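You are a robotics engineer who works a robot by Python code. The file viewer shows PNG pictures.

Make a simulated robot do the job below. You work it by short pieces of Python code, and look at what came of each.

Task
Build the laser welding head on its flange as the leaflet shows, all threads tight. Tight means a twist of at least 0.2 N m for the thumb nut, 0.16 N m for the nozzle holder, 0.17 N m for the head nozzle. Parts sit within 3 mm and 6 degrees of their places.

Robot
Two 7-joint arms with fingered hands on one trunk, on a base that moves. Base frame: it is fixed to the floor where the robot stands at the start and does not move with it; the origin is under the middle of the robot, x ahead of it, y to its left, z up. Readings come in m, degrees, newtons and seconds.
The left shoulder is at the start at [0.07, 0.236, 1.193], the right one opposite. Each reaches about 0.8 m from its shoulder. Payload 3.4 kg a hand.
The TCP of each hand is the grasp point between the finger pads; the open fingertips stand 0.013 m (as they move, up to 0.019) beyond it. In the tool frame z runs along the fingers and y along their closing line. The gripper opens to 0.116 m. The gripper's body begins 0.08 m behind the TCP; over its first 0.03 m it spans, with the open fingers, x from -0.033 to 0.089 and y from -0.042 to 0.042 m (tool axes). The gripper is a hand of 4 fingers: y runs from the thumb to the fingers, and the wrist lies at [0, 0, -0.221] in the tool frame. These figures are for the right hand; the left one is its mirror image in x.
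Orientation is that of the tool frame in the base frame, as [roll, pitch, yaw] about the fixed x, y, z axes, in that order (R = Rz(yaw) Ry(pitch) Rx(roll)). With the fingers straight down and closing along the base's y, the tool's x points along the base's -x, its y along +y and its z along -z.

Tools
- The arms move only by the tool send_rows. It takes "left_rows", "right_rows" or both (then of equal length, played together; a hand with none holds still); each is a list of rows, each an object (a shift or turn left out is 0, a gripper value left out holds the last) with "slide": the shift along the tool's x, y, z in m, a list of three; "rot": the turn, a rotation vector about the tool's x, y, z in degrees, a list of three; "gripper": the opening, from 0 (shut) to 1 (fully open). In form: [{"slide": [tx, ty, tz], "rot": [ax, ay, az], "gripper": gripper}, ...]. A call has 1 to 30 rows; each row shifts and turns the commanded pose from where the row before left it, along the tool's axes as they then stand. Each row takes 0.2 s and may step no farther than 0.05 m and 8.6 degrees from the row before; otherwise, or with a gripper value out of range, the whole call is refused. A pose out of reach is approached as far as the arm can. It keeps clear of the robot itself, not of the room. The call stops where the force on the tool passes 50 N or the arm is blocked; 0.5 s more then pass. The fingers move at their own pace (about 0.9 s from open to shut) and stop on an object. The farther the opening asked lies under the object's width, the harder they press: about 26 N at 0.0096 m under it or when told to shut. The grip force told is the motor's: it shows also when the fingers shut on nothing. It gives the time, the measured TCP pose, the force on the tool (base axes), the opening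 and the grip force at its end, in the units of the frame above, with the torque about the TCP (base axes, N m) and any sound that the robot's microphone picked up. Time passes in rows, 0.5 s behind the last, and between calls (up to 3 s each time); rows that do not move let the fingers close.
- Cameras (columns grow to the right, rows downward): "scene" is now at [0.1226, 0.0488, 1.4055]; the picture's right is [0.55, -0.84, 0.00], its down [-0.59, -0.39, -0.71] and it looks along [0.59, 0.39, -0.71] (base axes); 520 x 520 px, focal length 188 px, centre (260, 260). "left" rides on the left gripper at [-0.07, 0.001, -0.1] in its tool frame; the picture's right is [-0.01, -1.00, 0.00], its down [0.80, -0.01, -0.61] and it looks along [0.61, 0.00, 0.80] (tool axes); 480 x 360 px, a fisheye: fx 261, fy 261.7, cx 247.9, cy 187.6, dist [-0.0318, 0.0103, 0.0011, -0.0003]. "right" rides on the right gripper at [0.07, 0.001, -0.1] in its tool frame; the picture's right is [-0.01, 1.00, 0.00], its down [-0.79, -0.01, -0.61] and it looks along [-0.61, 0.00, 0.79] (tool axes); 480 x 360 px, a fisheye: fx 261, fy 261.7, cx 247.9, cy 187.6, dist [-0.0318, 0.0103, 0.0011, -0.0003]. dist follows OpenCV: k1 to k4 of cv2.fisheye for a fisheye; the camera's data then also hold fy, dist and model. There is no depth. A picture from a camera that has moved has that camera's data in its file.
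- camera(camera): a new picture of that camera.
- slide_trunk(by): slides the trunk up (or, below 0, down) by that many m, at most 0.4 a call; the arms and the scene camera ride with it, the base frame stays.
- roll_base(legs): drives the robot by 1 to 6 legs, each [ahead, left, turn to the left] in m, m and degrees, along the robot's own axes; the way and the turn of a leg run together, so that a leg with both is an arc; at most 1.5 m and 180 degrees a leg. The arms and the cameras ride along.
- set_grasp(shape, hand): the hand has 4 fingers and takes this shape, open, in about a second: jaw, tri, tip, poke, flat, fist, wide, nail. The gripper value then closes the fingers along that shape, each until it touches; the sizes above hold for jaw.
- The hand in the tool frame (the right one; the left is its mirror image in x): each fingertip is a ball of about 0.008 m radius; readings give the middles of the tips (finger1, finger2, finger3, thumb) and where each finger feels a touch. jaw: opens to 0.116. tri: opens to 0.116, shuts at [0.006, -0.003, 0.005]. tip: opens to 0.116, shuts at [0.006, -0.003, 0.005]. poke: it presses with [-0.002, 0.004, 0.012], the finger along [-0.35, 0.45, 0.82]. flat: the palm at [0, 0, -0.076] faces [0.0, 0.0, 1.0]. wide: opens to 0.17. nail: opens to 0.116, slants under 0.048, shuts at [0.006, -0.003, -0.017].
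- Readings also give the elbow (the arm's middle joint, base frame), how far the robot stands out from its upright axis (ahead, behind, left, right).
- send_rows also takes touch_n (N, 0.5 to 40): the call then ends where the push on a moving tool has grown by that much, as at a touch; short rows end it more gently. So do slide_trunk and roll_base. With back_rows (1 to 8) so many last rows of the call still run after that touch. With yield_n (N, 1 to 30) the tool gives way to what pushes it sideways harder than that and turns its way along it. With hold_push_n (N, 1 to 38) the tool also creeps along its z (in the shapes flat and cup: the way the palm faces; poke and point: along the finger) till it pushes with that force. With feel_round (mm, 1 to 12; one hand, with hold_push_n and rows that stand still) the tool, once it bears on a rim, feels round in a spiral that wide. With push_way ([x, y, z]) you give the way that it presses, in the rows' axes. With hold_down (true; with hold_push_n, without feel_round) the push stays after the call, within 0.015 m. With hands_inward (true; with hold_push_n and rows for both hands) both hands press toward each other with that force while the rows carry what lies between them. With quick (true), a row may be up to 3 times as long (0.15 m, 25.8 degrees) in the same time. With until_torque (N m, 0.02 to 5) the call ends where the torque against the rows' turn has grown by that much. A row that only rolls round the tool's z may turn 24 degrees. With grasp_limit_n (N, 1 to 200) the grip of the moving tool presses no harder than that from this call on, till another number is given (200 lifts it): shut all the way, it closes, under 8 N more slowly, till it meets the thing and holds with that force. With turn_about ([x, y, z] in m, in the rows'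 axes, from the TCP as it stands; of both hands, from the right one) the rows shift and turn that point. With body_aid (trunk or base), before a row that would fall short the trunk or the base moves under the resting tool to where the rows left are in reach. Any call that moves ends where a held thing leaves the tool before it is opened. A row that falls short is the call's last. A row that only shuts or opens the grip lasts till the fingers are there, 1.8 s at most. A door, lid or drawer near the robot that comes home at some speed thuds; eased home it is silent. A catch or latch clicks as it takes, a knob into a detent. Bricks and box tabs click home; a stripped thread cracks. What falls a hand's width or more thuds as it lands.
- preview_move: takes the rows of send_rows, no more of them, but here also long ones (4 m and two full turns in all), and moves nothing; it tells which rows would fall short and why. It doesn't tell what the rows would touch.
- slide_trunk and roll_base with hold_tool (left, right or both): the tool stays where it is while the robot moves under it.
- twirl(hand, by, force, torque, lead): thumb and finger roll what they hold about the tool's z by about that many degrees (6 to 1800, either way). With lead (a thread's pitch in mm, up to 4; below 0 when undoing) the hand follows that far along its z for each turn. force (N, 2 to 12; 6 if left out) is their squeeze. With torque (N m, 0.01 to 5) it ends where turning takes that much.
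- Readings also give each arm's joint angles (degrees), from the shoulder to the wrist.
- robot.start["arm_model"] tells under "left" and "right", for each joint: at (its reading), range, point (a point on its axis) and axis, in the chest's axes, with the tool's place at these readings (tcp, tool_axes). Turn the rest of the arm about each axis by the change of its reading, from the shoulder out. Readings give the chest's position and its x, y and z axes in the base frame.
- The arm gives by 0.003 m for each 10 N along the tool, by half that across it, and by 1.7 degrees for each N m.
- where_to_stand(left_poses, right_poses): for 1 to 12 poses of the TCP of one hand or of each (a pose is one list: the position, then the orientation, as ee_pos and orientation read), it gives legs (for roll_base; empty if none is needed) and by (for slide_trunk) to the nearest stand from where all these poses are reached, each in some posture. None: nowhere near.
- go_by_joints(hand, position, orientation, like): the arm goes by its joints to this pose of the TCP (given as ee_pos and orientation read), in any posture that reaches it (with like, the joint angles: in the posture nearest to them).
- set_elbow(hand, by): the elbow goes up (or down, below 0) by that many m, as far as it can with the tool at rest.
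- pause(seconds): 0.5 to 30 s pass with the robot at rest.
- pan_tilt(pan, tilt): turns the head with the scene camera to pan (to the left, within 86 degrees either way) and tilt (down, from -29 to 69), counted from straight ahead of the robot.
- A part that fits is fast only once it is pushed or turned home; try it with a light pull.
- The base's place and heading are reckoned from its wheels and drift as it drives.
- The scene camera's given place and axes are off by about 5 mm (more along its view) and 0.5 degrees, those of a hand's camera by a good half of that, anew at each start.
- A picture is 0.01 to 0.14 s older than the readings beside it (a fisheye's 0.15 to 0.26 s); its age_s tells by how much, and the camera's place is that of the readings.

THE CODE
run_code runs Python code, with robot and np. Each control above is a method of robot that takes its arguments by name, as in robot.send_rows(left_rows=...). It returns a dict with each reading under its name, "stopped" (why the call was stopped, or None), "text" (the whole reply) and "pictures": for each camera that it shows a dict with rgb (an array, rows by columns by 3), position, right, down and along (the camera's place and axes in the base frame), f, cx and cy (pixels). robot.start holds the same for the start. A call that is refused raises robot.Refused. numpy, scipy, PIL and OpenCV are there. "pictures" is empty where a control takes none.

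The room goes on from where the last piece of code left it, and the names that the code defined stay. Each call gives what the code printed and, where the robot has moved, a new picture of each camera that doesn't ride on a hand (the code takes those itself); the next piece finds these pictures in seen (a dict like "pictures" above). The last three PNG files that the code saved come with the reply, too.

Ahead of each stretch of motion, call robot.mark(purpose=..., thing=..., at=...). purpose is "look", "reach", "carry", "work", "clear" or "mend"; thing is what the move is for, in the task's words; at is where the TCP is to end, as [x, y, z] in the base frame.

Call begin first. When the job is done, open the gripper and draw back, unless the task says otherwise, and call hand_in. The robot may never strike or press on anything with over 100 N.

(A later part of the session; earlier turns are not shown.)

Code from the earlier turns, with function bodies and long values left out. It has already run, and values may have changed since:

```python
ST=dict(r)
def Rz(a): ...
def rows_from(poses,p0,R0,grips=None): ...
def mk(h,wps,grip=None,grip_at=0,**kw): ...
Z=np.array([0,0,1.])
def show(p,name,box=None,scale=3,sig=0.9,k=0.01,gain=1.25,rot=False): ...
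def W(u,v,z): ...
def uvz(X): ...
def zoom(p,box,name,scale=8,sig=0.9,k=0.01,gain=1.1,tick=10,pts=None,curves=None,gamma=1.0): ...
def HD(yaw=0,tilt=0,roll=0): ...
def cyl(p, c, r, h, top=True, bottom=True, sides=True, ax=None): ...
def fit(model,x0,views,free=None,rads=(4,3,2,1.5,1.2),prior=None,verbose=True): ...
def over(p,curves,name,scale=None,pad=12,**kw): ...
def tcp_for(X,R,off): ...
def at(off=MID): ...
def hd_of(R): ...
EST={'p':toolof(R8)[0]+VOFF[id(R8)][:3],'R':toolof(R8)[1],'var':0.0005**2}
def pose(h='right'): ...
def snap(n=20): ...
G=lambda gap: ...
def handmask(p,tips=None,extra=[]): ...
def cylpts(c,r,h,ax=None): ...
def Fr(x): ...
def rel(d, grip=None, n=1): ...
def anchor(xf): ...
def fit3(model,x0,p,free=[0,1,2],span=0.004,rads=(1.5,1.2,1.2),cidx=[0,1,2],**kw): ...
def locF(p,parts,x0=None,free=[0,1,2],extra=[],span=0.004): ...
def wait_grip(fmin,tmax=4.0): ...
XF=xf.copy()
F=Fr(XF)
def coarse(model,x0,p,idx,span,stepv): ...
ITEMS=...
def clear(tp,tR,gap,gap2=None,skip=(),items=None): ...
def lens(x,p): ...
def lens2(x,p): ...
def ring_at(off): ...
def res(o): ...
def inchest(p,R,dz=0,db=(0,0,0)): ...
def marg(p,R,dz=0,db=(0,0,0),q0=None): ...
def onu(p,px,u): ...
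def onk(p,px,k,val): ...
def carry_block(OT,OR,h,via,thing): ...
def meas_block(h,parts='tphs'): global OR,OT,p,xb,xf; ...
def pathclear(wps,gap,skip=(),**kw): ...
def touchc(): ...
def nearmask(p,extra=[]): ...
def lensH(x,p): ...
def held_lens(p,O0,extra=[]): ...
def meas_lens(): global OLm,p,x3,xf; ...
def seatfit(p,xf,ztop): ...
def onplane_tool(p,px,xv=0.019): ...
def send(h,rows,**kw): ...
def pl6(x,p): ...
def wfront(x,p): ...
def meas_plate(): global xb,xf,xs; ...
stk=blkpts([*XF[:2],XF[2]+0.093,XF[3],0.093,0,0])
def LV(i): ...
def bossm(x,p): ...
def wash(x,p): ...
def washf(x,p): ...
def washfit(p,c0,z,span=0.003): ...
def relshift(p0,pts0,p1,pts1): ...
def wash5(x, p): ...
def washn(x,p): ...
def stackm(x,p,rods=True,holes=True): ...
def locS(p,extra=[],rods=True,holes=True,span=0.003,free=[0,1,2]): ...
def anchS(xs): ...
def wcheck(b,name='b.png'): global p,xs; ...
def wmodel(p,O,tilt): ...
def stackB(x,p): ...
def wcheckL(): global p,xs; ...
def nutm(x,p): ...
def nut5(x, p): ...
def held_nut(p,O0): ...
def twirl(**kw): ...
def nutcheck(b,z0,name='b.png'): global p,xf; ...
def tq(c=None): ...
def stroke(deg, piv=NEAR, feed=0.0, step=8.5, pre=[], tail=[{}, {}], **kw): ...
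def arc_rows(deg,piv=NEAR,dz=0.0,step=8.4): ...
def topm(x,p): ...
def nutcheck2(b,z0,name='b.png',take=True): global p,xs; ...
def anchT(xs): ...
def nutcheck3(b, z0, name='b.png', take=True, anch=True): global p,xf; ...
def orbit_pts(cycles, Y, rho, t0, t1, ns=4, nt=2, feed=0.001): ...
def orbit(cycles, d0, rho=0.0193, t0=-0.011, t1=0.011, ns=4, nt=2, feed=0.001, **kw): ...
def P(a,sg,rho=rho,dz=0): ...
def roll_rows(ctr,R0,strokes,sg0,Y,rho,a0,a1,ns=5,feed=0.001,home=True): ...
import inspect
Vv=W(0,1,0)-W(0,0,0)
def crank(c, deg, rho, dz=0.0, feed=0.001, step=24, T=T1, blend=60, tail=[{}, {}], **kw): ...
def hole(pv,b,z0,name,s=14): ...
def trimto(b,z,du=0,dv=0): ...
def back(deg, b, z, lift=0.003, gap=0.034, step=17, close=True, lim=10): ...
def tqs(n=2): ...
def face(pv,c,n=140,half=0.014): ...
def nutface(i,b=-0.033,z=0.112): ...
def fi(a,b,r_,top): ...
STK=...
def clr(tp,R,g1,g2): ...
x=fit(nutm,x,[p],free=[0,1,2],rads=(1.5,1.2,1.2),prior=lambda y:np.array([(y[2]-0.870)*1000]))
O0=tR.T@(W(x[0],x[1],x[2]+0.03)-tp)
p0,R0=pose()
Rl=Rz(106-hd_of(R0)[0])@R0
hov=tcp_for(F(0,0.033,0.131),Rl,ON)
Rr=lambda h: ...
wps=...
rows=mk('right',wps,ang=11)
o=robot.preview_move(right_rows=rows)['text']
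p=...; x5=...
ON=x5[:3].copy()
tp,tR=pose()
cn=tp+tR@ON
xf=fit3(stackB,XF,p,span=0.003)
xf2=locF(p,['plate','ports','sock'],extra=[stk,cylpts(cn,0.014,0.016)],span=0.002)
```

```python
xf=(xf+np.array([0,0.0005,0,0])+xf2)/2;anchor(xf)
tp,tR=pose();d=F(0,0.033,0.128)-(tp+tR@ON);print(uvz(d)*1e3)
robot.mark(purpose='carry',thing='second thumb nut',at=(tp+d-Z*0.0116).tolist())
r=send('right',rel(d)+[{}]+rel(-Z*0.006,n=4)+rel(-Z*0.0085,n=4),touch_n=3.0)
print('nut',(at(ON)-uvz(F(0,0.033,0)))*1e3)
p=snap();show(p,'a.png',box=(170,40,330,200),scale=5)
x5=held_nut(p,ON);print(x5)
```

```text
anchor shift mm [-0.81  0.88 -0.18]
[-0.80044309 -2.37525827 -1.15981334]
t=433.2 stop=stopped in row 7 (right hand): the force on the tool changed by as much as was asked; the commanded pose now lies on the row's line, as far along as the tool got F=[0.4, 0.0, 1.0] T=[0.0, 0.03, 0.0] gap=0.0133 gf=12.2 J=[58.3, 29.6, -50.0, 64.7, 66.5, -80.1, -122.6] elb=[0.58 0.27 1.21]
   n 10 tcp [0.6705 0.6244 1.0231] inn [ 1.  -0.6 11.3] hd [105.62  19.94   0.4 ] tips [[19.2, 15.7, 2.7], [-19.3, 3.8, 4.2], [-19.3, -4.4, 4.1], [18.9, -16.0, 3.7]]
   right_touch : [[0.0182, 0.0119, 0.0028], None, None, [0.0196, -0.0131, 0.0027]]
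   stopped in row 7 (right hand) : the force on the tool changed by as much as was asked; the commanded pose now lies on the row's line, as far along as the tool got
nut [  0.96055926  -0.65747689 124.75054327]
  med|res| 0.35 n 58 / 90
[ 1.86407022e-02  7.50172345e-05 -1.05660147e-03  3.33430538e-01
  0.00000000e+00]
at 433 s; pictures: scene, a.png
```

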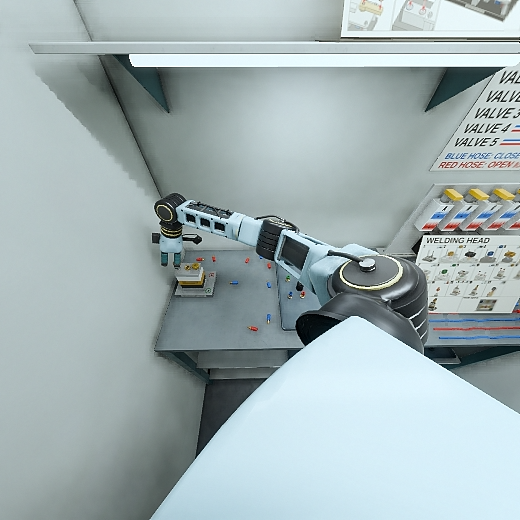

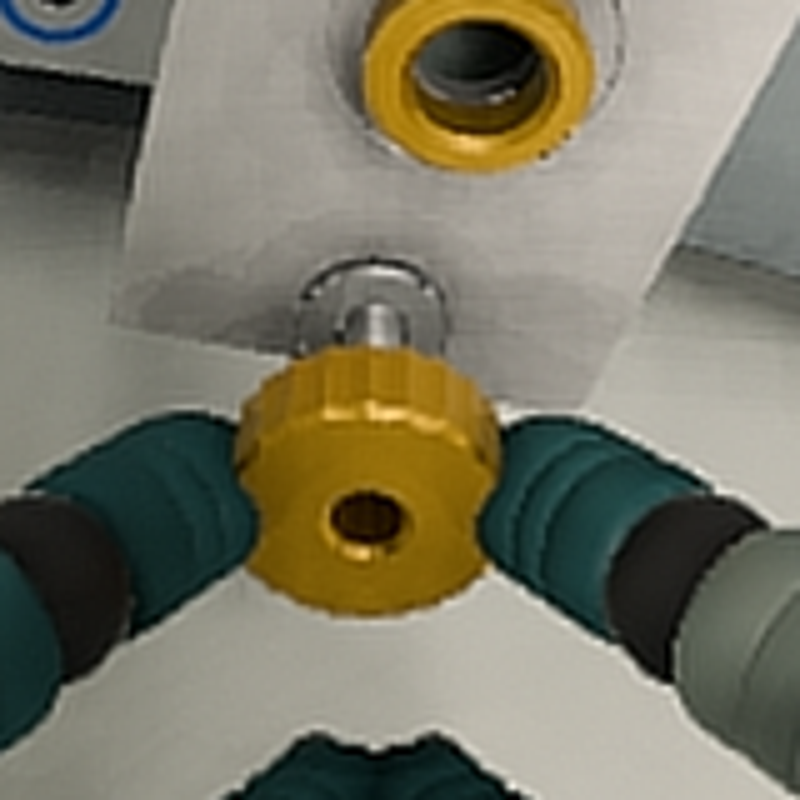

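```python
def both(ON0,name='b.png'):
    global xf,xf2,x5
    tp,tR=p['tp'],p['tR'];cn=tp+tR@ON0
    p['mask']=handmask(p,extra=[cylpts(cn,0.014,0.016),cylpts(F(0,-0.033,0.112),0.014,0.017)]);xf=fit3(stackB,XF,p,span=0.003)
    xf2=locF(p,['plate','ports','sock'],extra=[stk,cylpts(cn,0.014,0.016)],span=0.002)
    x5=held_nut(p,ON0);cn=tp+tR@x5[:3]
    print('stackB',((xf-XF)*1e3).round(2),'locF',((xf2-XF)*1e3).round(2),'x5',(x5[:3]*1e3).round(2),x5[3:].round(1))
    print('nut rel rod',((uvz(cn)-uvz(Fr(xf)(0,0.0335,0)))*1e3).round(2),((uvz(cn)-uvz(Fr(xf2)(0,0.033,0)))*1e3).round(2))
    over(p,stackB(xf,p)+nut5(x5,p),name,pad=5)
both(ON)
zoom(p,(205,80,285,170),'a.png',11)
```

```text
med|res| 0.2 n 77 / 220
  med|res| 0.17 n 45 / 212
  med|res| 0.35 n 58 / 90
stackB [ 0.4  -0.91  0.94  0.  ] locF [ 0.3  -0.1   1.63  0.  ] x5 [18.64  0.08 -1.06] [0.3 0. ]
nut rel rod [  1.04  -1.78 125.72] [  1.15  -2.09 125.03]
at 433 s; pictures: b.png, a.png
```

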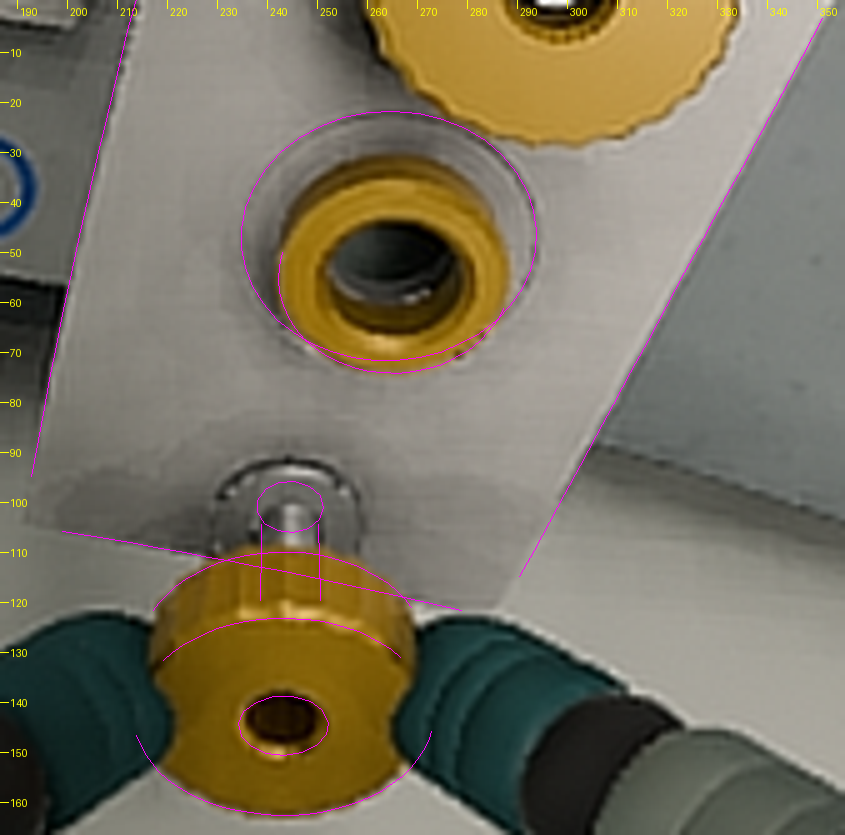

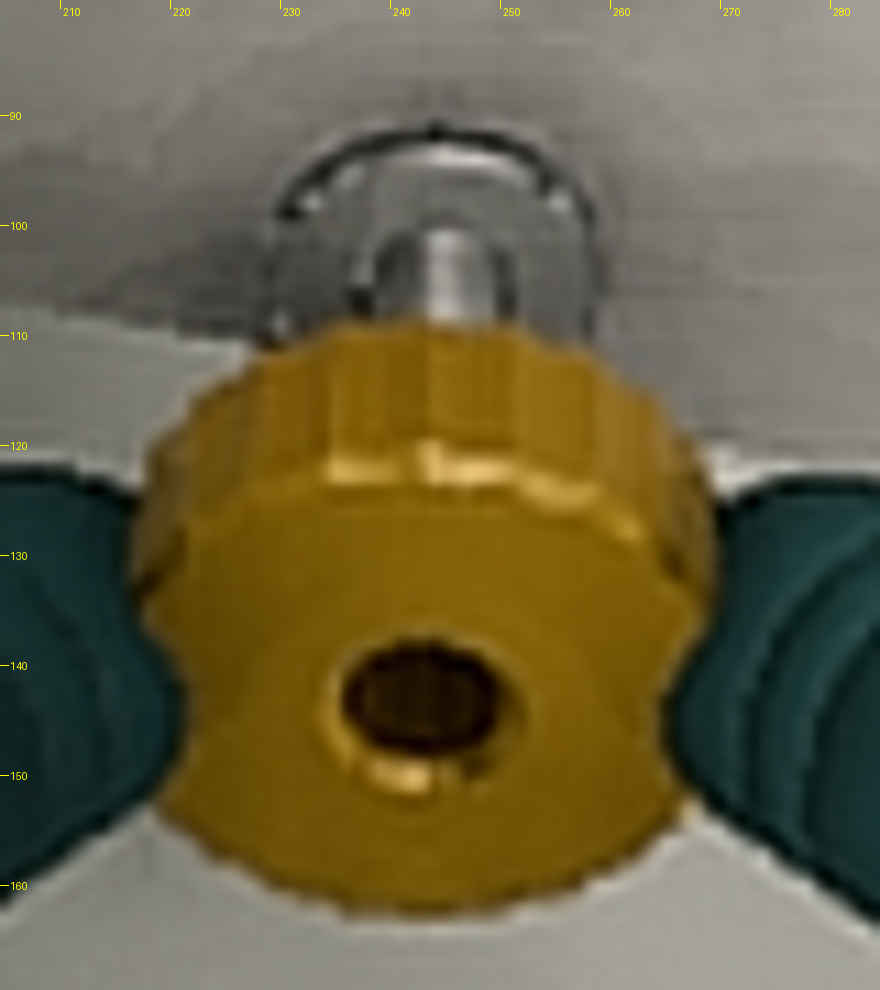

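```python
xf=(xf+np.array([0,0.0005,0,0])+xf2)/2;anchor(xf)
d=W(-0.00075,0.0012,0.0002)-W(0,0,0)
z0=at(ON)[2]
r=send('right',rel(d)+[{}]+rel(-Z*0.003,n=3)+rel(-Z*0.008,n=4),touch_n=3.0,grasp_limit_n=10)
print('nut',(at(ON)-uvz(F(0,0.033,0)))*1e3,'went down',(z0-at(ON)[2])*1e3)
p=snap();both(ON);zoom(p,(205,80,285,170),'a.png',11)
```

```text
anchor shift mm [-0.35  0.26 -1.28]
t=435.3 stop=None F=[-0.4, 1.3, 1.5] T=[-0.01, -0.02, 0.02] gap=0.0126 gf=10.6 J=[57.7, 29.0, -50.2, 63.7, 66.1, -78.9, -123.1] elb=[0.58 0.27 1.21]
   n 9 tcp [0.6694 0.6258 1.0111] inn [-0.4 -0.   2.2] hd [105.67  19.96   0.39] tips [[18.8, 15.0, 2.9], [-19.3, 3.8, 4.2], [-19.4, -3.0, 4.1], [19.1, -15.7, 3.7]]
   right_touch : [[0.02, 0.0118, 0.003], None, None, [0.0192, -0.0135, 0.0036]]
nut [ -0.15535607   0.8048359  112.80729993] went down 10.660355987325065
  med|res| 0.2 n 79 / 220
  med|res| 0.1 n 47 / 212
  med|res| 0.17 n 63 / 90
stackB [ 0.08 -0.2  -3.27  0.  ] locF [ 0.15  0.48 -2.72  0.  ] x5 [17.86 -0.25  1.17] [-0.8  0. ]
nut rel rod [  0.14   0.49 116.16] [7.0000e-02 3.1000e-01 1.1562e+02]
at 435 s; pictures: scene, b.png, a.png
```

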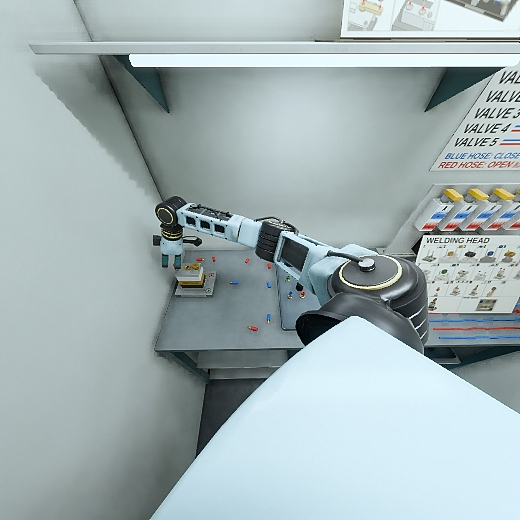

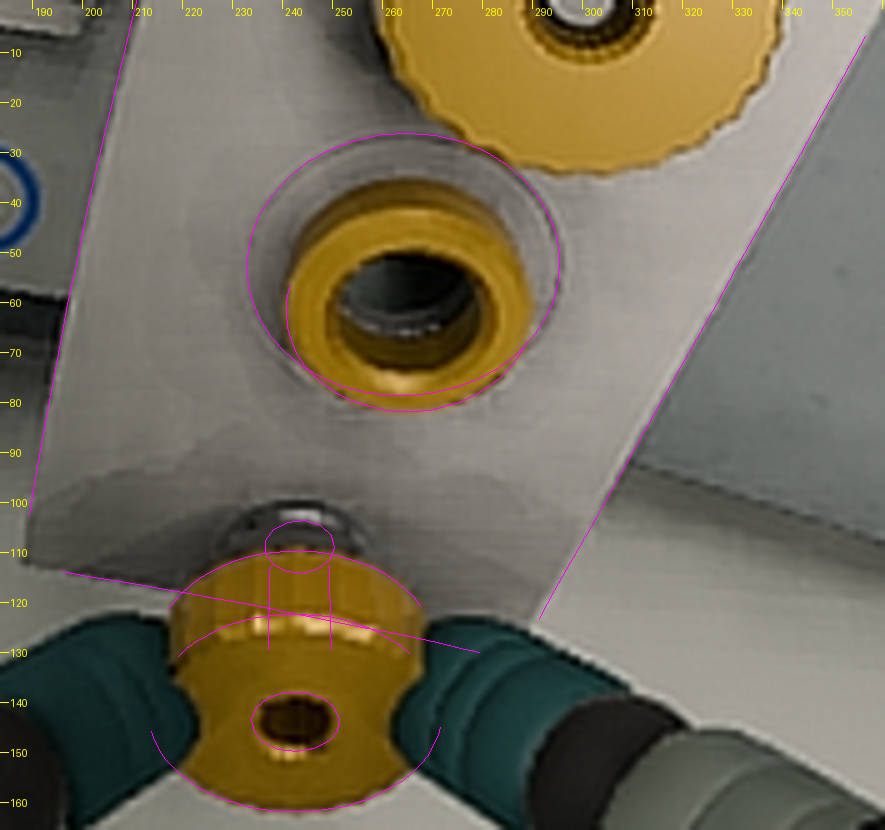

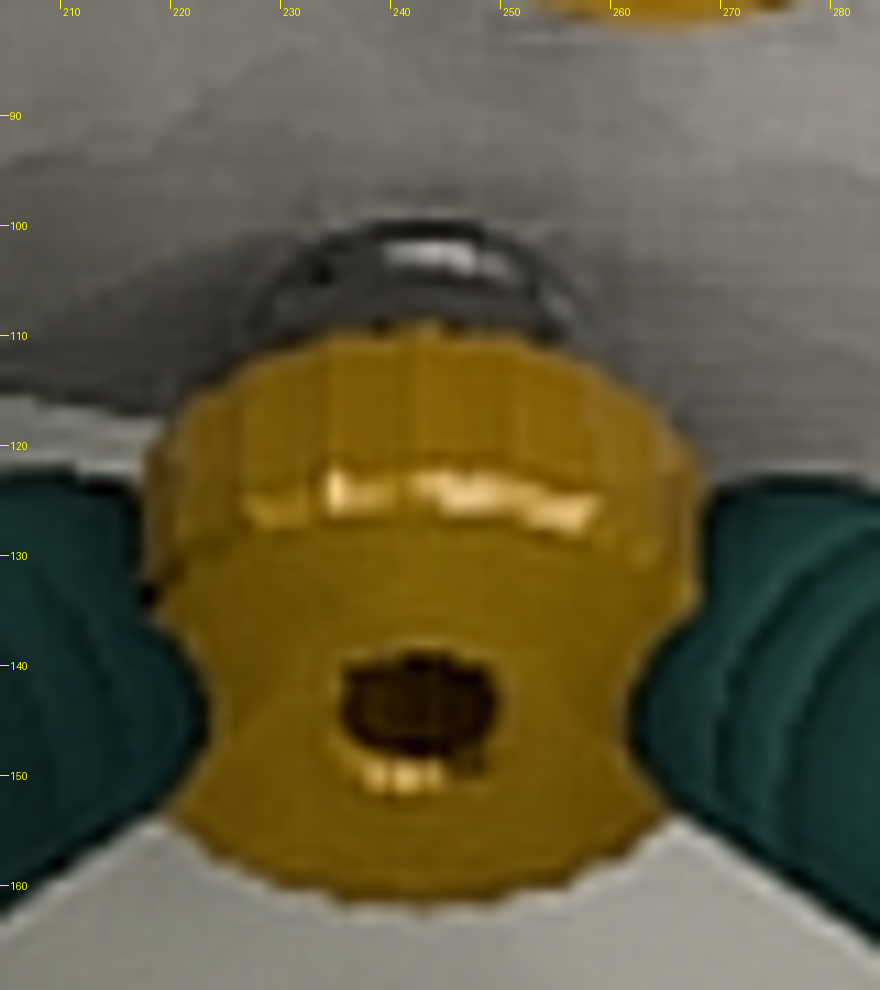

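```python
xf=(xf+np.array([0,0.0005,0,0])+xf2)/2
print('pose z offset',(xf-XF)*1e3)
anchor(xf);ON=x5[:3].copy()
robot.mark(purpose='work',thing='second thumb nut',at=EST['p'].tolist())
r=stroke(38,piv=ON,feed=0.002,step=7.6,tail=[])
PV=np.array([0.019,0,0.0042])
def arcp(h0,l0,h1,l1,c0,c1,n,lift=0.0,ease=True):
    w=np.ones(n)
    if ease: w[0]=0.55;w[-1]=0.55
    s=np.cumsum(w)/w.sum();o=[]
    for k,f in enumerate(s):
        R=HD(h0+(h1-h0)*f,l0+(l1-l0)*f);c=c0*(1-f)+c1*f+Z*lift*min(1,(n-1-k)/1.5)
        o.append((c-R@PV,R))
    return o
for z in (0.1115,0.108):
    c=F(0,0.033,z)
    for (h,l) in ((133,36),(130,36),(110,39),(60,46),(40,49),(35,50),(32,50)):
        R=HD(h,l);print(z,h,l,clear(c-R@PV,R,0.032,items=STK),marg(c-R@PV,R,q0=[55,35,-55,60,80,-70,-h-20])[0])
```

```text
pose z offset [ 0.11725085  0.3863314  -2.99623926  0.        ]
anchor shift mm [-0.12 -0.39  3.  ]
t=436.8 turned 37.7 stop=None [] F=[0.6 2.8 2.3] T=[-0.02, -0.05, 0.05] Tnut=0.057 gf=10.4 J=[54.0, 29.8, -49.9, 73.2, 50.9, -78.2, -77.9] inn=[ 1.5 -0.3 -1.2]
   tips [[18.8, 15.0, 2.9], [-19.3, 3.8, 4.2], [-19.4, -3.0, 4.1], [19.1, -15.7, 3.7]] touch [[0.018, 0.012, 0.0036], None, None, [0.0198, -0.0129, 0.0026]] {}
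0.1115 133 36 [('wallL', np.float64(5.8)), ('boss', np.float64(9.4))] 6
0.1115 130 36 [('wallL', np.float64(7.5)), ('plate', np.float64(9.7))] 10
0.1115 110 39 [('plate', np.float64(9.7)), ('wallL', np.float64(14.3))] 36
0.1115 60 46 [('plate', np.float64(9.7)), ('boss', np.float64(13.9))] 47
0.1115 40 49 [('boss', np.float64(7.0)), ('nutR', np.float64(9.3))] 47
0.1115 35 50 [('boss', np.float64(5.8)), ('nutR', np.float64(7.5))] 43
0.1115 32 50 [('boss', np.float64(5.1)), ('wallL', np.float64(6.1))] 40
0.108 133 36 [('wallL', np.float64(5.8)), ('plate', np.float64(6.2))] 6
0.108 130 36 [('plate', np.float64(6.2)), ('wallL', np.float64(7.5))] 10
0.108 110 39 [('plate', np.float64(6.2)), ('wallL', np.float64(14.3))] 36
0.108 60 46 [('plate', np.float64(6.2)), ('boss', np.float64(12.0))] 47
0.108 40 49 [('boss', np.float64(4.2)), ('plate', np.float64(6.3))] 47
0.108 35 50 [('boss', np.float64(2.7)), ('nutR', np.float64(4.4))] 43
0.108 32 50 [('boss', np.float64(2.0)), ('nutR', np.float64(3.8))] 41
at 437 s; pictures: scene
```

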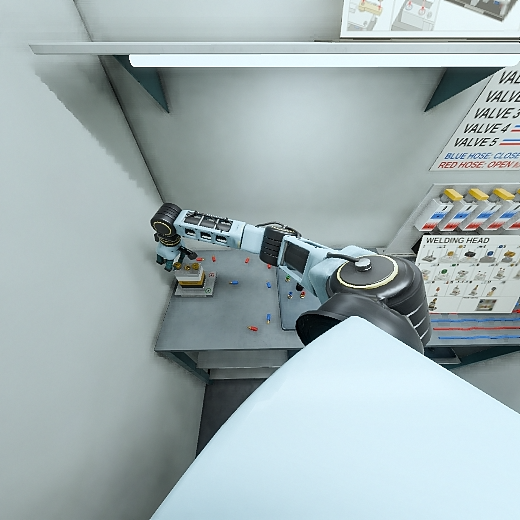

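```python
HA,LA,HB,LB=131,36,34,50
def retrows(z,gap=0.033,n=8,lift=0.0015):
    p0,R0=pose();h0,l0,_=hd_of(R0);c0=p0+R0@PV
    ps=[(p0,R0)]+arcp(h0,l0,HA,LA,c0,F(0,0.033,z),n,lift=lift)
    return ps,[G(gap)]+[None]*n
p0,R0=pose();ps,g=retrows(0.1117,n=6);rows=rows_from(ps,p0,R0,g)
o=robot.preview_move(right_rows=rows)['text'];print(o[:100],[round(np.linalg.norm(x_.get('rot',[0])),1) for x_ in rows])
if 'every row is in reach' in o:
    r=send('right',rows+[{},{}],quick=True)
    p=snap();show(p,'a.png',scale=2.5)
```

```text
every row is in reach
right fingertips at the last pose, as now bent (base frame): [[0.467, 0.763, 1 [np.float64(0.0), np.float64(6.9), np.float64(12.8), np.float64(12.8), np.float64(12.8), np.float64(12.8), np.float64(7.0)]
t=439.6 stop=None F=[0.0, -0.8, 0.0] T=[0.03, 0.01, -0.02] gap=0.0328 gf=0.0 J=[56.6, 28.3, -43.3, 50.6, 83.9, -80.2, -163.9] elb=[0.58 0.27 1.21]
   n 9 tcp [0.6656 0.6189 1.017 ] inn [ 0.9 -0.7 -1.6] hd [ 1.3108e+02  3.5960e+01 -3.0000e-02] tips [[19.3, 25.0, 5.1], [-19.9, 23.4, 5.1], [-18.4, -25.2, 4.8], [18.6, -25.2, 5.0]]
   left_mean force : [0.31, -0.06, -0.11]
   right_mean force : [0.14, -0.29, -0.47]
at 440 s; pictures: scene, a.png
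```

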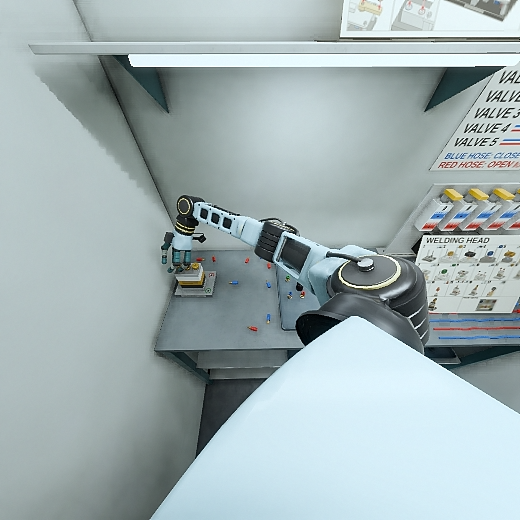

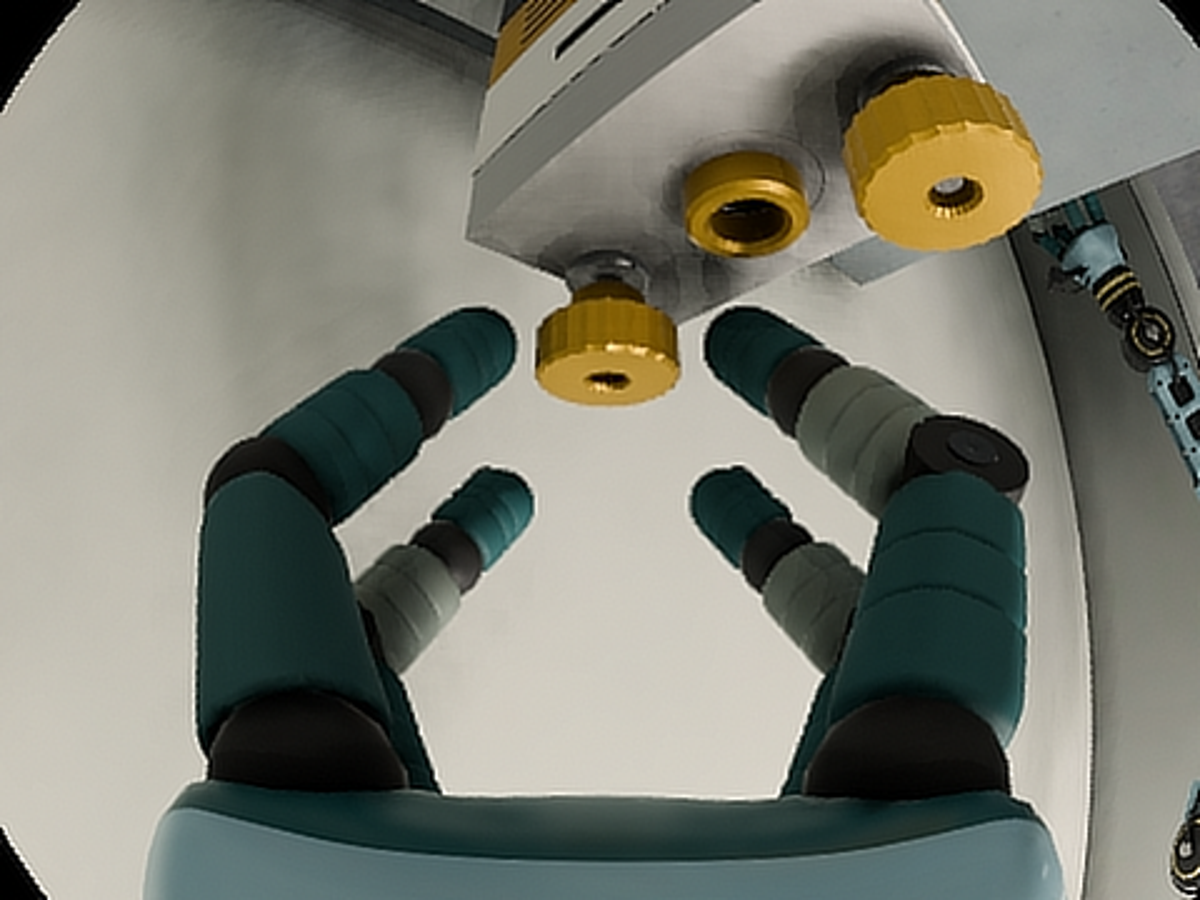

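```python
def two(x,p):
    F_=Fr(np.array([x[0],x[1],x[2],XF[3]]))
    o=nutm(uvz(F_(0,-0.033,0.112)),p)+nutm(uvz(F_(0,0.033,x[3])),p)
    o+=cyl(p,F_(-0.0003,-0.0005,0.1008),0.0099,0.007,top='far')
    return o
def twofit(h,name='b.png',take=True):
    global p,xt
    if take:p=snap()
    p['mask']=nearmask(p)
    x=coarse(two,np.array([*XF[:3],h]),p,[0,1,2],[0.002]*3,[0.0005]*3)
    x=coarse(two,x,p,[3],[0.002],[0.0003])
    x=fit(two,x,[p],free=[0,1,2,3],rads=(1.5,1.2,1.2));xt=x
    c=Fr(np.array([*x[:3],XF[3]]))(0,0.033,0)
    print('offset',((x[:3]-XF[:3])*1e3).round(2),'left nut top',round(x[3]*1e3,2),'PV',((at(PV)-uvz(c))*1e3).round(2))
    over(p,two(x,p),name,pad=8);return x
x=twofit(0.116,take=False)
```

```text
med|res| 0.4 n 177 / 217
offset [0.17 0.27 0.94] left nut top 116.58 PV [ 7.0000e-02 -4.2000e-01  1.1041e+02]
at 440 s; pictures: b.png
```

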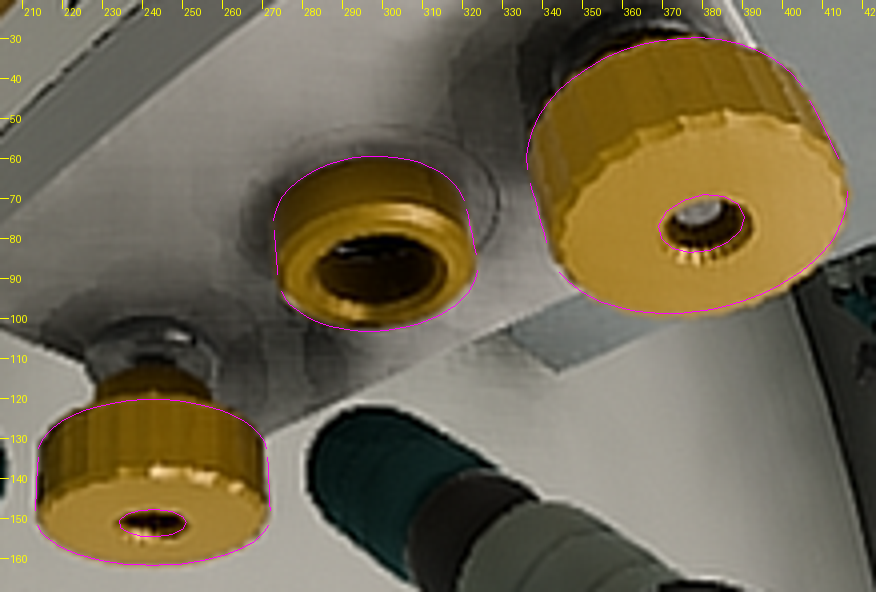

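```python
anchor(np.array([*x[:3],XF[3]]))
zN=0.1117
def turnrows(p0,R0,z,n=12,feed=0.0013):
    c=F(0,0.033,z);ps=[(c-R0@PV,R0),(c-R0@PV,R0),(c-R0@PV,R0)]
    ps+=arcp(HA,LA,HB,LB,c,c-Z*feed*(HA-HB)/360,n)
    return ps,[0.0]+[None]*(n+2)
p0,R0=pose();ps,g=turnrows(p0,R0,zN);rows=rows_from(ps,p0,R0,g)
o=robot.preview_move(right_rows=rows)['text'];print(o[:100],[round(np.linalg.norm(x_.get('rot',[0])),1) for x_ in rows])
if 'every row is in reach' in o:
    r=send('right',rows[:3]+[{}]+rows[3:],quick=True,grasp_limit_n=10,touch_n=12)
    print('T',round(tq(),3));p=snap();show(p,'a.png',scale=2.5)
```

```text
anchor shift mm [-0.17 -0.27 -0.94]
every row is in reach
right fingertips at the last pose, as now bent (base frame): [[0.455, 0.792, 1 [np.float64(0.0), np.float64(0.0), np.float64(0.0), np.float64(4.9), np.float64(8.8), np.float64(8.8), np.float64(8.8), np.float64(8.8), np.float64(8.8), np.float64(8.8), np.float64(8.8), np.float64(8.8), np.float64(8.8), np.float64(8.8), np.float64(4.9)]
t=443.4 stop=None F=[-2.4, -0.3, -1.5] T=[0.0, 0.01, 0.05] gap=0.0141 gf=10.2 J=[30.0, 26.0, -40.4, 96.1, -2.3, -73.6, -32.7] elb=[0.52 0.22 1.12]
   n 16 tcp [0.6813 0.6143 1.0196] inn [-0.5 -0.1 -1.1] hd [34.31 49.78  0.1 ] tips [[19.1, 17.6, 4.9], [-19.6, 5.0, 3.9], [-19.2, -6.1, 4.4], [18.8, -18.1, 4.0]]
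   right_touch : [[0.0179, 0.0133, 0.0041], None, None, [0.0187, -0.011, 0.0041]]
T 0.064
at 443 s; pictures: scene, a.png
```

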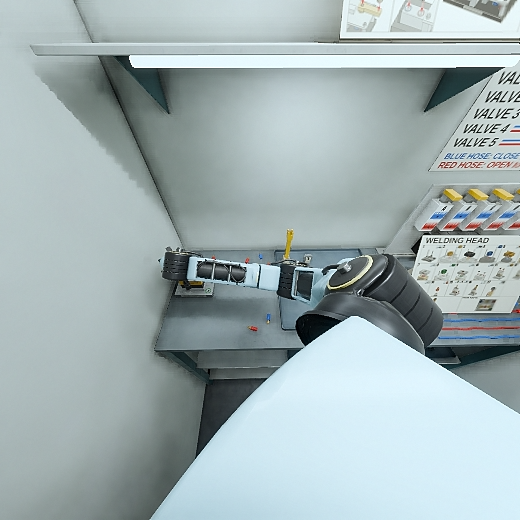

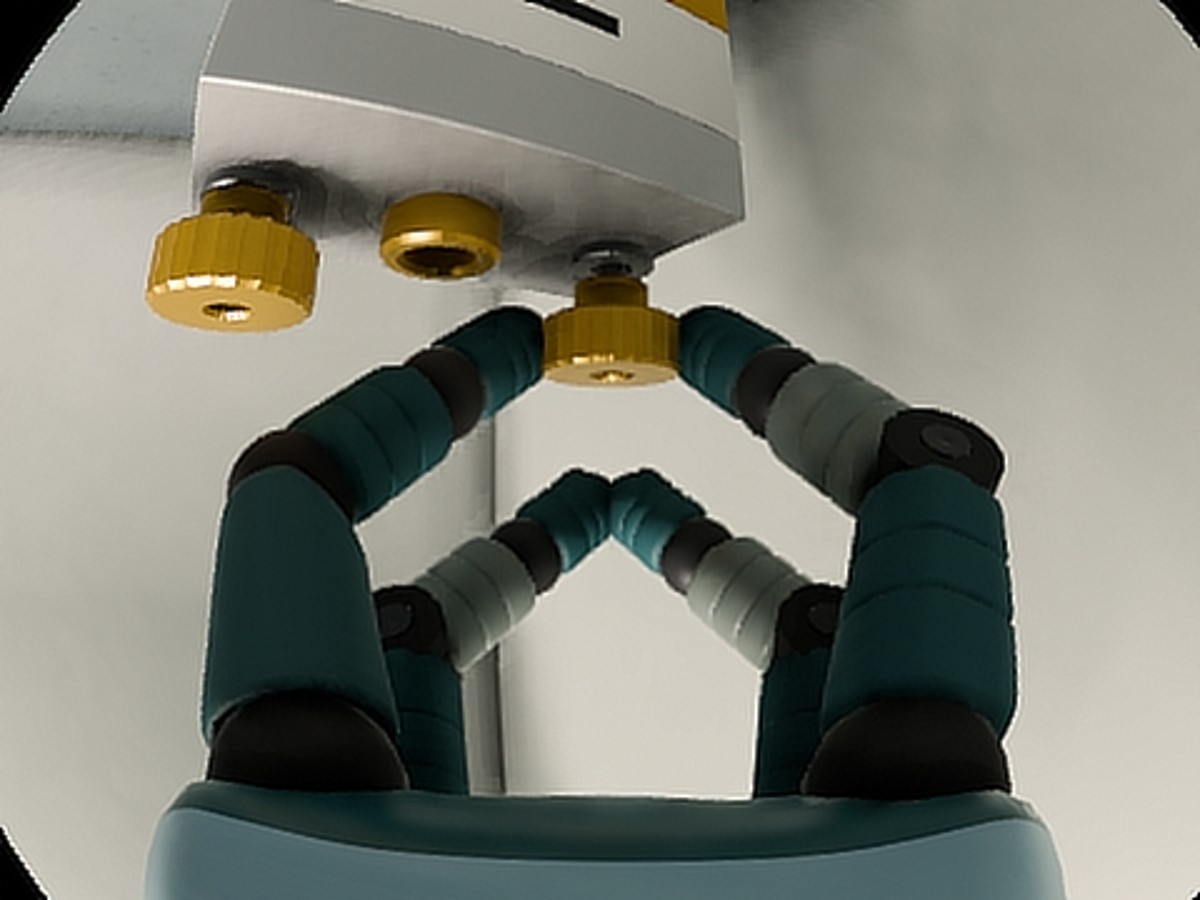

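```python
x=twofit(0.116,take=False);hL=x[3];HIST=[(ST['time'],hL,tq())]
import io,contextlib
def cycle(z,lim=10):
    p0,R0=pose();ps,g=retrows(z,n=7)
    ps2,g2=turnrows(*ps[-1],z)
    ps=ps+ps2[:1]+ps2+ps2[-1:];g=g+[None]+g2+[None]
    rows=rows_from(ps,p0,R0,g)
    with contextlib.redirect_stdout(io.StringIO()):
        r=send('right',rows,quick=True,grasp_limit_n=lim,touch_n=12)
    print('t',r['time'],'stop',r['stopped'],r['short'],'F',uvz(np.array(r['right_force'])).round(1),'T',round(tq(),3),'gf',r['right_gripper_force'],'touch',r.get('right_touch'),'J',r['right_joint angles'])
    return r
for i in range(3):
    zN-=0.0003
    r=cycle(zN)
    if r['stopped'] or r['short']: break
    x=twofit(hL-0.0003);hL=x[3];HIST.append((ST['time'],hL,tq()))
    if tq()>0.11: break
```

```text
med|res| 0.25 n 128 / 217
offset [-0.63  0.35 -0.31] left nut top 116.84 PV [  0.56  -0.43 111.62]
t 449.7 stop None False F [-1.3  0.9 -1.7] T 0.012 gf 10.1 touch [[0.0182, 0.0122, 0.0056], None, None, [0.0191, -0.0133, 0.003]] J [31.1, 26.5, -41.9, 96.0, -2.1, -74.3, -31.3]
  med|res| 0.23 n 122 / 217
offset [-0.13  0.01 -0.86] left nut top 116.55 PV [ 1.3000e-01 -4.0000e-02  1.1196e+02]
t 456.1 stop None False F [-0.6  0.5 -0.8] T 0.026 gf 10.3 touch [[0.0176, 0.0133, 0.0044], None, None, [0.0193, -0.0121, 0.0035]] J [32.3, 27.9, -44.0, 96.0, -1.2, -74.3, -29.2]
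  med|res| 0.23 n 130 / 217
offset [-1.16  0.92 -0.36] left nut top 116.28 PV [  1.23  -0.86 111.08]
t 462.6 stop None False F [-1.4 -0.  -0.3] T -0.004 gf 9.9 touch [[0.018, 0.0127, 0.0047], None, None, [0.0189, -0.0126, 0.003]] J [33.9, 29.3, -46.4, 95.9, 0.0, -74.1, -27.5]
  med|res| 0.26 n 132 / 217
offset [-0.07  0.04 -0.87] left nut top 116.03 PV [ 1.7000e-01 -2.0000e-02  1.1137e+02]
at 463 s; pictures: scene, b.png
```

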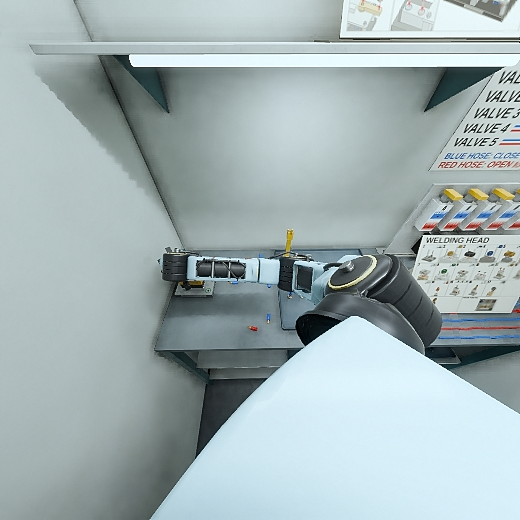

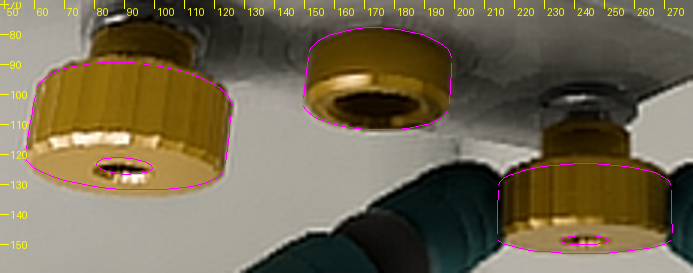

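```python
for i in range(7):
    zN=max(zN-0.00027,0.108)
    r=cycle(zN)
    if r['stopped'] or r['short']: break
    x=twofit(hL-0.0003);hL=x[3];HIST.append((ST['time'],hL,tq()))
    if np.abs(x[:2]-XF[:2]).max()>0.0013: anchor(np.array([*(XF[:2]+(x[:2]-XF[:2])*0.5),XF[2],XF[3]]))
    if tq()>0.11: break
```

```text
t 469.0 stop None False F [-1.  -0.3  0.8] T 0.043 gf 9.7 touch [[0.0179, 0.0128, 0.0047], None, None, [0.0187, -0.0116, 0.0036]] J [35.2, 30.7, -48.3, 96.2, 1.6, -73.7, -26.3]
  med|res| 0.23 n 130 / 217
offset [-0.25  0.66 -1.05] left nut top 115.8 PV [  0.35  -0.76 111.24]
t 475.5 stop None False F [-0.9  1.1 -0.9] T 0.002 gf 9.8 touch [[0.018, 0.0126, 0.0049], None, None, [0.0189, -0.0126, 0.0036]] J [36.3, 31.3, -49.7, 96.0, 2.6, -73.8, -24.7]
  med|res| 0.22 n 130 / 217
offset [-0.04  0.32 -1.01] left nut top 115.48 PV [ -0.    -0.22 110.94]
t 482.0 stop None False F [-2.7  0.4 -1.5] T 0.055 gf 10.2 touch [[0.0176, 0.014, 0.0039], None, None, [0.0192, -0.0116, 0.0033]] J [38.3, 32.4, -52.7, 95.8, 3.2, -74.1, -22.8]
  med|res| 0.21 n 128 / 217
offset [-0.11  0.41 -1.58] left nut top 115.35 PV [  0.27  -0.48 111.35]
t 488.7 stop None False F [-0.7 -0.9  0.5] T 0.047 gf 4.7 touch [[0.0187, 0.0134, 0.0031], None, None, [0.019, -0.0117, 0.0036]] J [40.3, 34.2, -55.4, 96.3, 5.3, -73.3, -21.0]
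  med|res| 0.25 n 128 / 217
offset [-0.04  0.56 -1.26] left nut top 115.11 PV [  0.19  -0.57 110.72]
t 495.1 stop None False F [-1.5 -3.3 -1.7] T 0.024 gf 10.1 touch [[0.0179, 0.014, 0.0041], None, None, [0.0185, -0.0101, 0.0042]] J [41.7, 34.8, -57.6, 96.0, 5.8, -73.1, -19.3]
  med|res| 0.24 n 124 / 217
offset [-0.93  0.96 -1.69] left nut top 115.12 PV [  1.16  -1.06 110.71]
t 502.1 stop None False F [-0.3 -0.4 -1.7] T -0.001 gf 10.4 touch [[0.0178, 0.0134, 0.0048], None, None, [0.0191, -0.0122, 0.0044]] J [43.6, 35.2, -59.7, 95.6, 7.3, -73.8, -18.6]
  med|res| 0.28 n 128 / 217
offset [-0.67 -0.13 -1.01] left nut top 114.57 PV [ 8.1000e-01 -4.0000e-02  1.0998e+02]
t 508.5 stop None False F [-1.1 -0.3 -1.1] T 0.023 gf 9.8 touch [[0.019, 0.0127, 0.0049], None, None, [0.0185, -0.0132, 0.004]] J [45.7, 36.4, -62.9, 95.9, 8.0, -73.0, -15.6]
  med|res| 0.27 n 132 / 217
offset [-0.07  0.14 -1.31] left nut top 114.51 PV [ 1.8000e-01 -5.0000e-02  1.0987e+02]
at 508 s; pictures: scene, b.png
```

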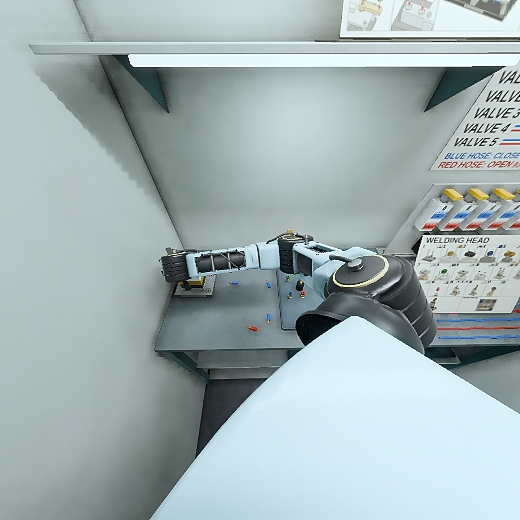

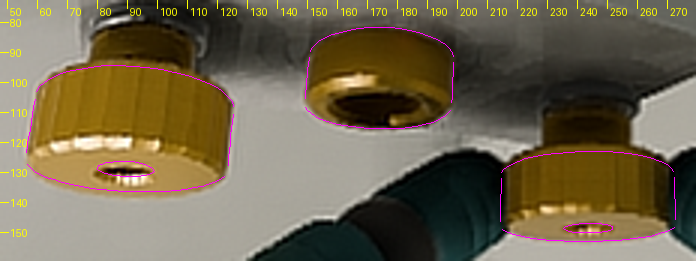

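```python
def cycle(z,lim=10):
    p0,R0=pose();ps,g=retrows(z,n=7)
    ps2,g2=turnrows(*ps[-1],z)
    rows=rows_from(ps+ps2[3:],p0,R0,g+[None]*(len(ps2)-3))
    rows=[{'gripper':g[0]}]+rows[1:len(ps)]+[{},{'gripper':0.0},{},{},{}]+rows[len(ps):]+[{}]
    with contextlib.redirect_stdout(io.StringIO()):
        r=send('right',rows,quick=True,grasp_limit_n=lim,touch_n=12)
    print('t',r['time'],'stop',r['stopped'],r['short'],'F',uvz(np.array(r['right_force'])).round(1),'T',round(tq(),3),'gf',r['right_gripper_force'],'touch',r.get('right_touch'),'J',r['right_joint angles'])
    return r
for i in range(6):
    zN=max(zN-0.00025,0.1075)
    r=cycle(zN,lim=11)
    if r['stopped'] or r['short']: break
    x=twofit(hL-0.0003);hL=x[3];HIST.append((ST['time'],hL,tq()))
    if np.abs(x[:2]-XF[:2]).max()>0.0013: anchor(np.array([*(XF[:2]+(x[:2]-XF[:2])*0.5),XF[2],XF[3]]))
    if tq()>0.10: break
```

```text
t 515.1 stop None False F [-1.8 -2.4 -1.4] T 0.022 gf 10.9 touch [[0.0198, 0.0126, 0.0045], None, None, [0.0189, -0.0118, 0.0037]] J [47.8, 37.1, -65.9, 95.6, 9.1, -72.7, -14.0]
  med|res| 0.26 n 120 / 217
offset [-0.26  0.28 -1.79] left nut top 114.57 PV [  0.44  -0.29 110.2 ]
t 521.7 stop None False F [-0.6 -1.9 -1.9] T 0.019 gf 10.6 touch [[0.0183, 0.0126, 0.0043], None, None, [0.0192, -0.0124, 0.0029]] J [50.3, 37.8, -68.8, 95.7, 10.5, -72.8, -12.3]
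  med|res| 0.24 n 120 / 217
offset [-0.57  0.03 -1.75] left nut top 114.25 PV [  0.88  -0.11 109.93]
t 528.2 stop None False F [1.4 0.3 0.2] T 0.045 gf 10.8 touch [[0.0185, 0.0136, 0.0048], None, None, [0.0188, -0.0118, 0.0049]] J [52.0, 38.6, -71.3, 95.8, 11.6, -71.9, -10.7]
  med|res| 0.21 n 123 / 217
offset [-0.81  0.18 -1.16] left nut top 113.93 PV [  0.91  -0.19 109.1 ]
t 534.8 stop None False F [-0.5  0.2 -0.9] T 0.034 gf 11.4 touch [[0.0177, 0.0123, 0.0036], None, None, [0.019, -0.0133, 0.0038]] J [55.1, 39.1, -74.8, 95.6, 13.5, -71.7, -8.8]
  med|res| 0.28 n 117 / 217
offset [-0.34 -0.45 -1.28] left nut top 113.56 PV [  0.33   0.44 109.07]
t 541.6 stop None False F [-1.3  0.4 -1.8] T -0.001 gf 10.7 touch [[0.0189, 0.0142, 0.0039], None, None, [0.0178, -0.0134, 0.0041]] J [56.5, 39.7, -77.2, 95.8, 13.7, -71.0, -7.2]
  med|res| 0.23 n 125 / 217
offset [-0.3  -0.05 -1.23] left nut top 113.37 PV [  0.33  -0.   108.66]
t 548.8 stop None False F [-1.1  0.5 -1.3] T 0.049 gf 10.5 touch [[0.0187, 0.0121, 0.0038], None, None, [0.0186, -0.0124, 0.0028]] J [60.1, 39.9, -81.8, 95.4, 15.4, -70.5, -4.5]
  med|res| 0.19 n 117 / 217
offset [-0.22 -0.56 -1.77] left nut top 113.65 PV [  0.29   0.58 109.11]
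at 549 s; pictures: scene, b.png
```

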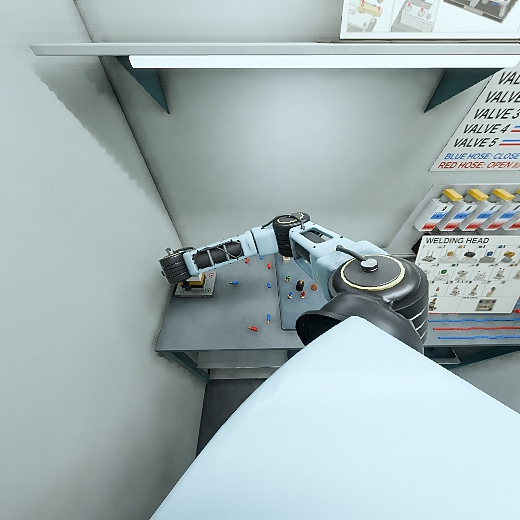

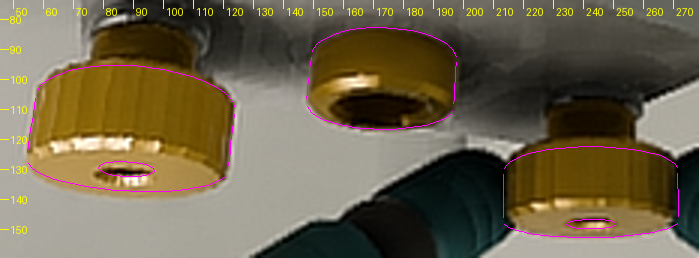

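```python
for i in range(4):
    zN=max(zN-0.00025,0.107)
    r=cycle(zN,lim=12)
    if r['stopped'] or r['short']: break
    x=twofit(hL-0.0003);hL=x[3];HIST.append((ST['time'],hL,tq()))
    if np.abs(x[:2]-XF[:2]).max()>0.0013: anchor(np.array([*(XF[:2]+(x[:2]-XF[:2])*0.5),XF[2],XF[3]]))
    if tq()>0.08: break
show(p,'a.png',box=(40,50,300,170),scale=5)
```

```text
t 555.6 stop None False F [ 2.9  1.7 -0.6] T 0.088 gf 12.1 touch [[0.0193, 0.013, 0.0032], None, None, [0.0179, -0.0133, 0.0029]] J [62.0, 40.1, -84.3, 95.5, 15.7, -70.1, -3.1]
  med|res| 0.25 n 118 / 217
offset [-2.19 -0.94 -1.4 ] left nut top 113.31 PV [  2.69   1.1  108.46]
anchor shift mm [1.09 0.47 0.  ]
at 556 s; pictures: scene, b.png, a.png
```

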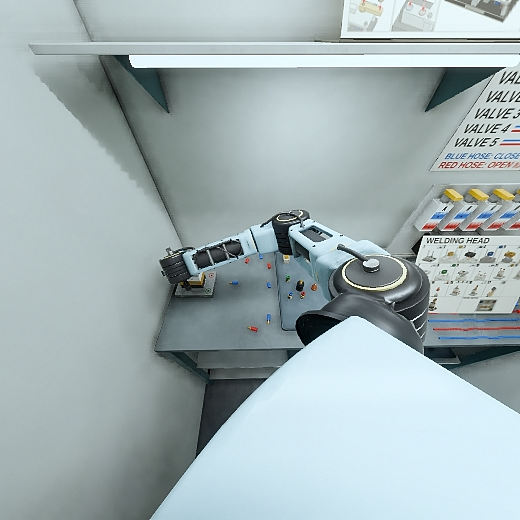

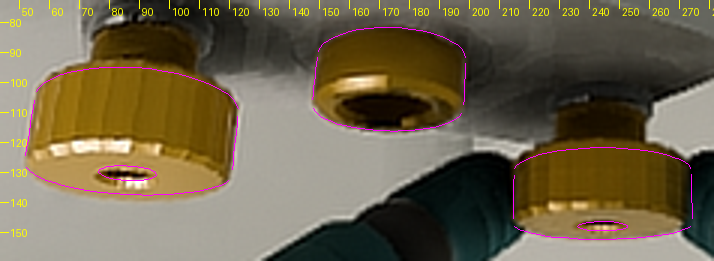

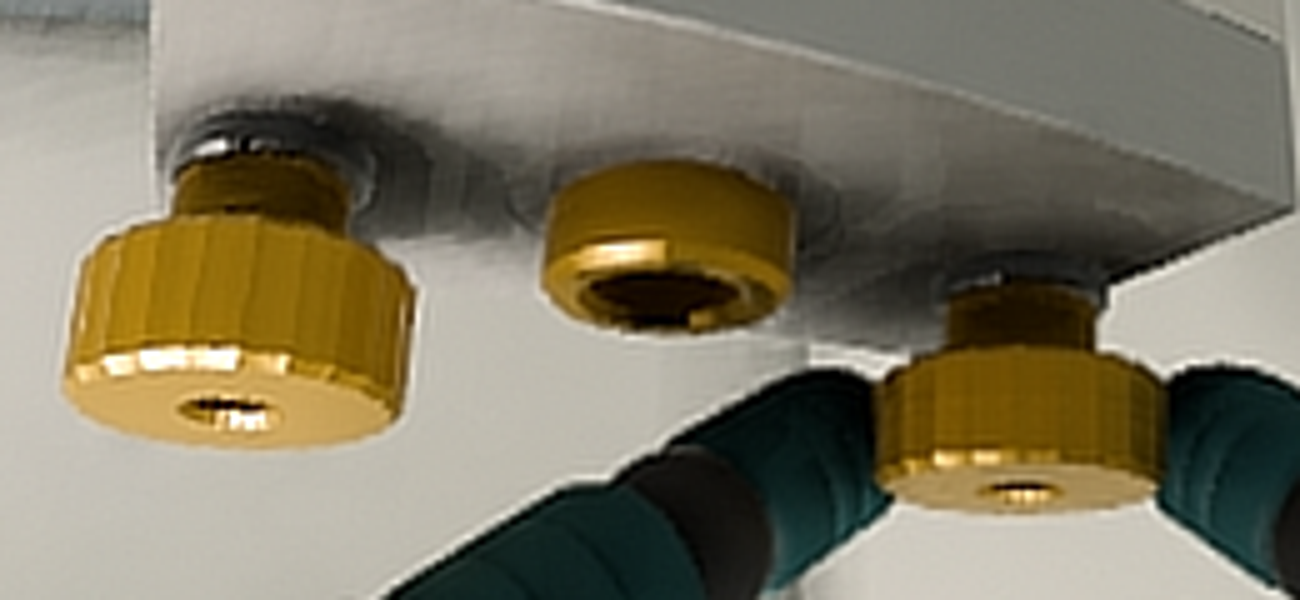

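```python
tqs(3);print(ST['right_mean force'],ST['right_elbow'],ST.get('right_touch'))
x=twofit(0.1124)
```

```text
Tnut [0.088 0.017 0.074 0.055] mean 0.059
[2.22, 1.86, -1.0] [0.5103, 0.389, 1.2222] [[0.0191, 0.014, 0.003], None, None, [0.0193, -0.0128, 0.003]]
  med|res| 0.24 n 122 / 217
offset [-0.63 -0.27 -1.39] left nut top 113.11 PV [  2.23   0.91 108.45]
at 557 s; pictures: scene, b.png
```

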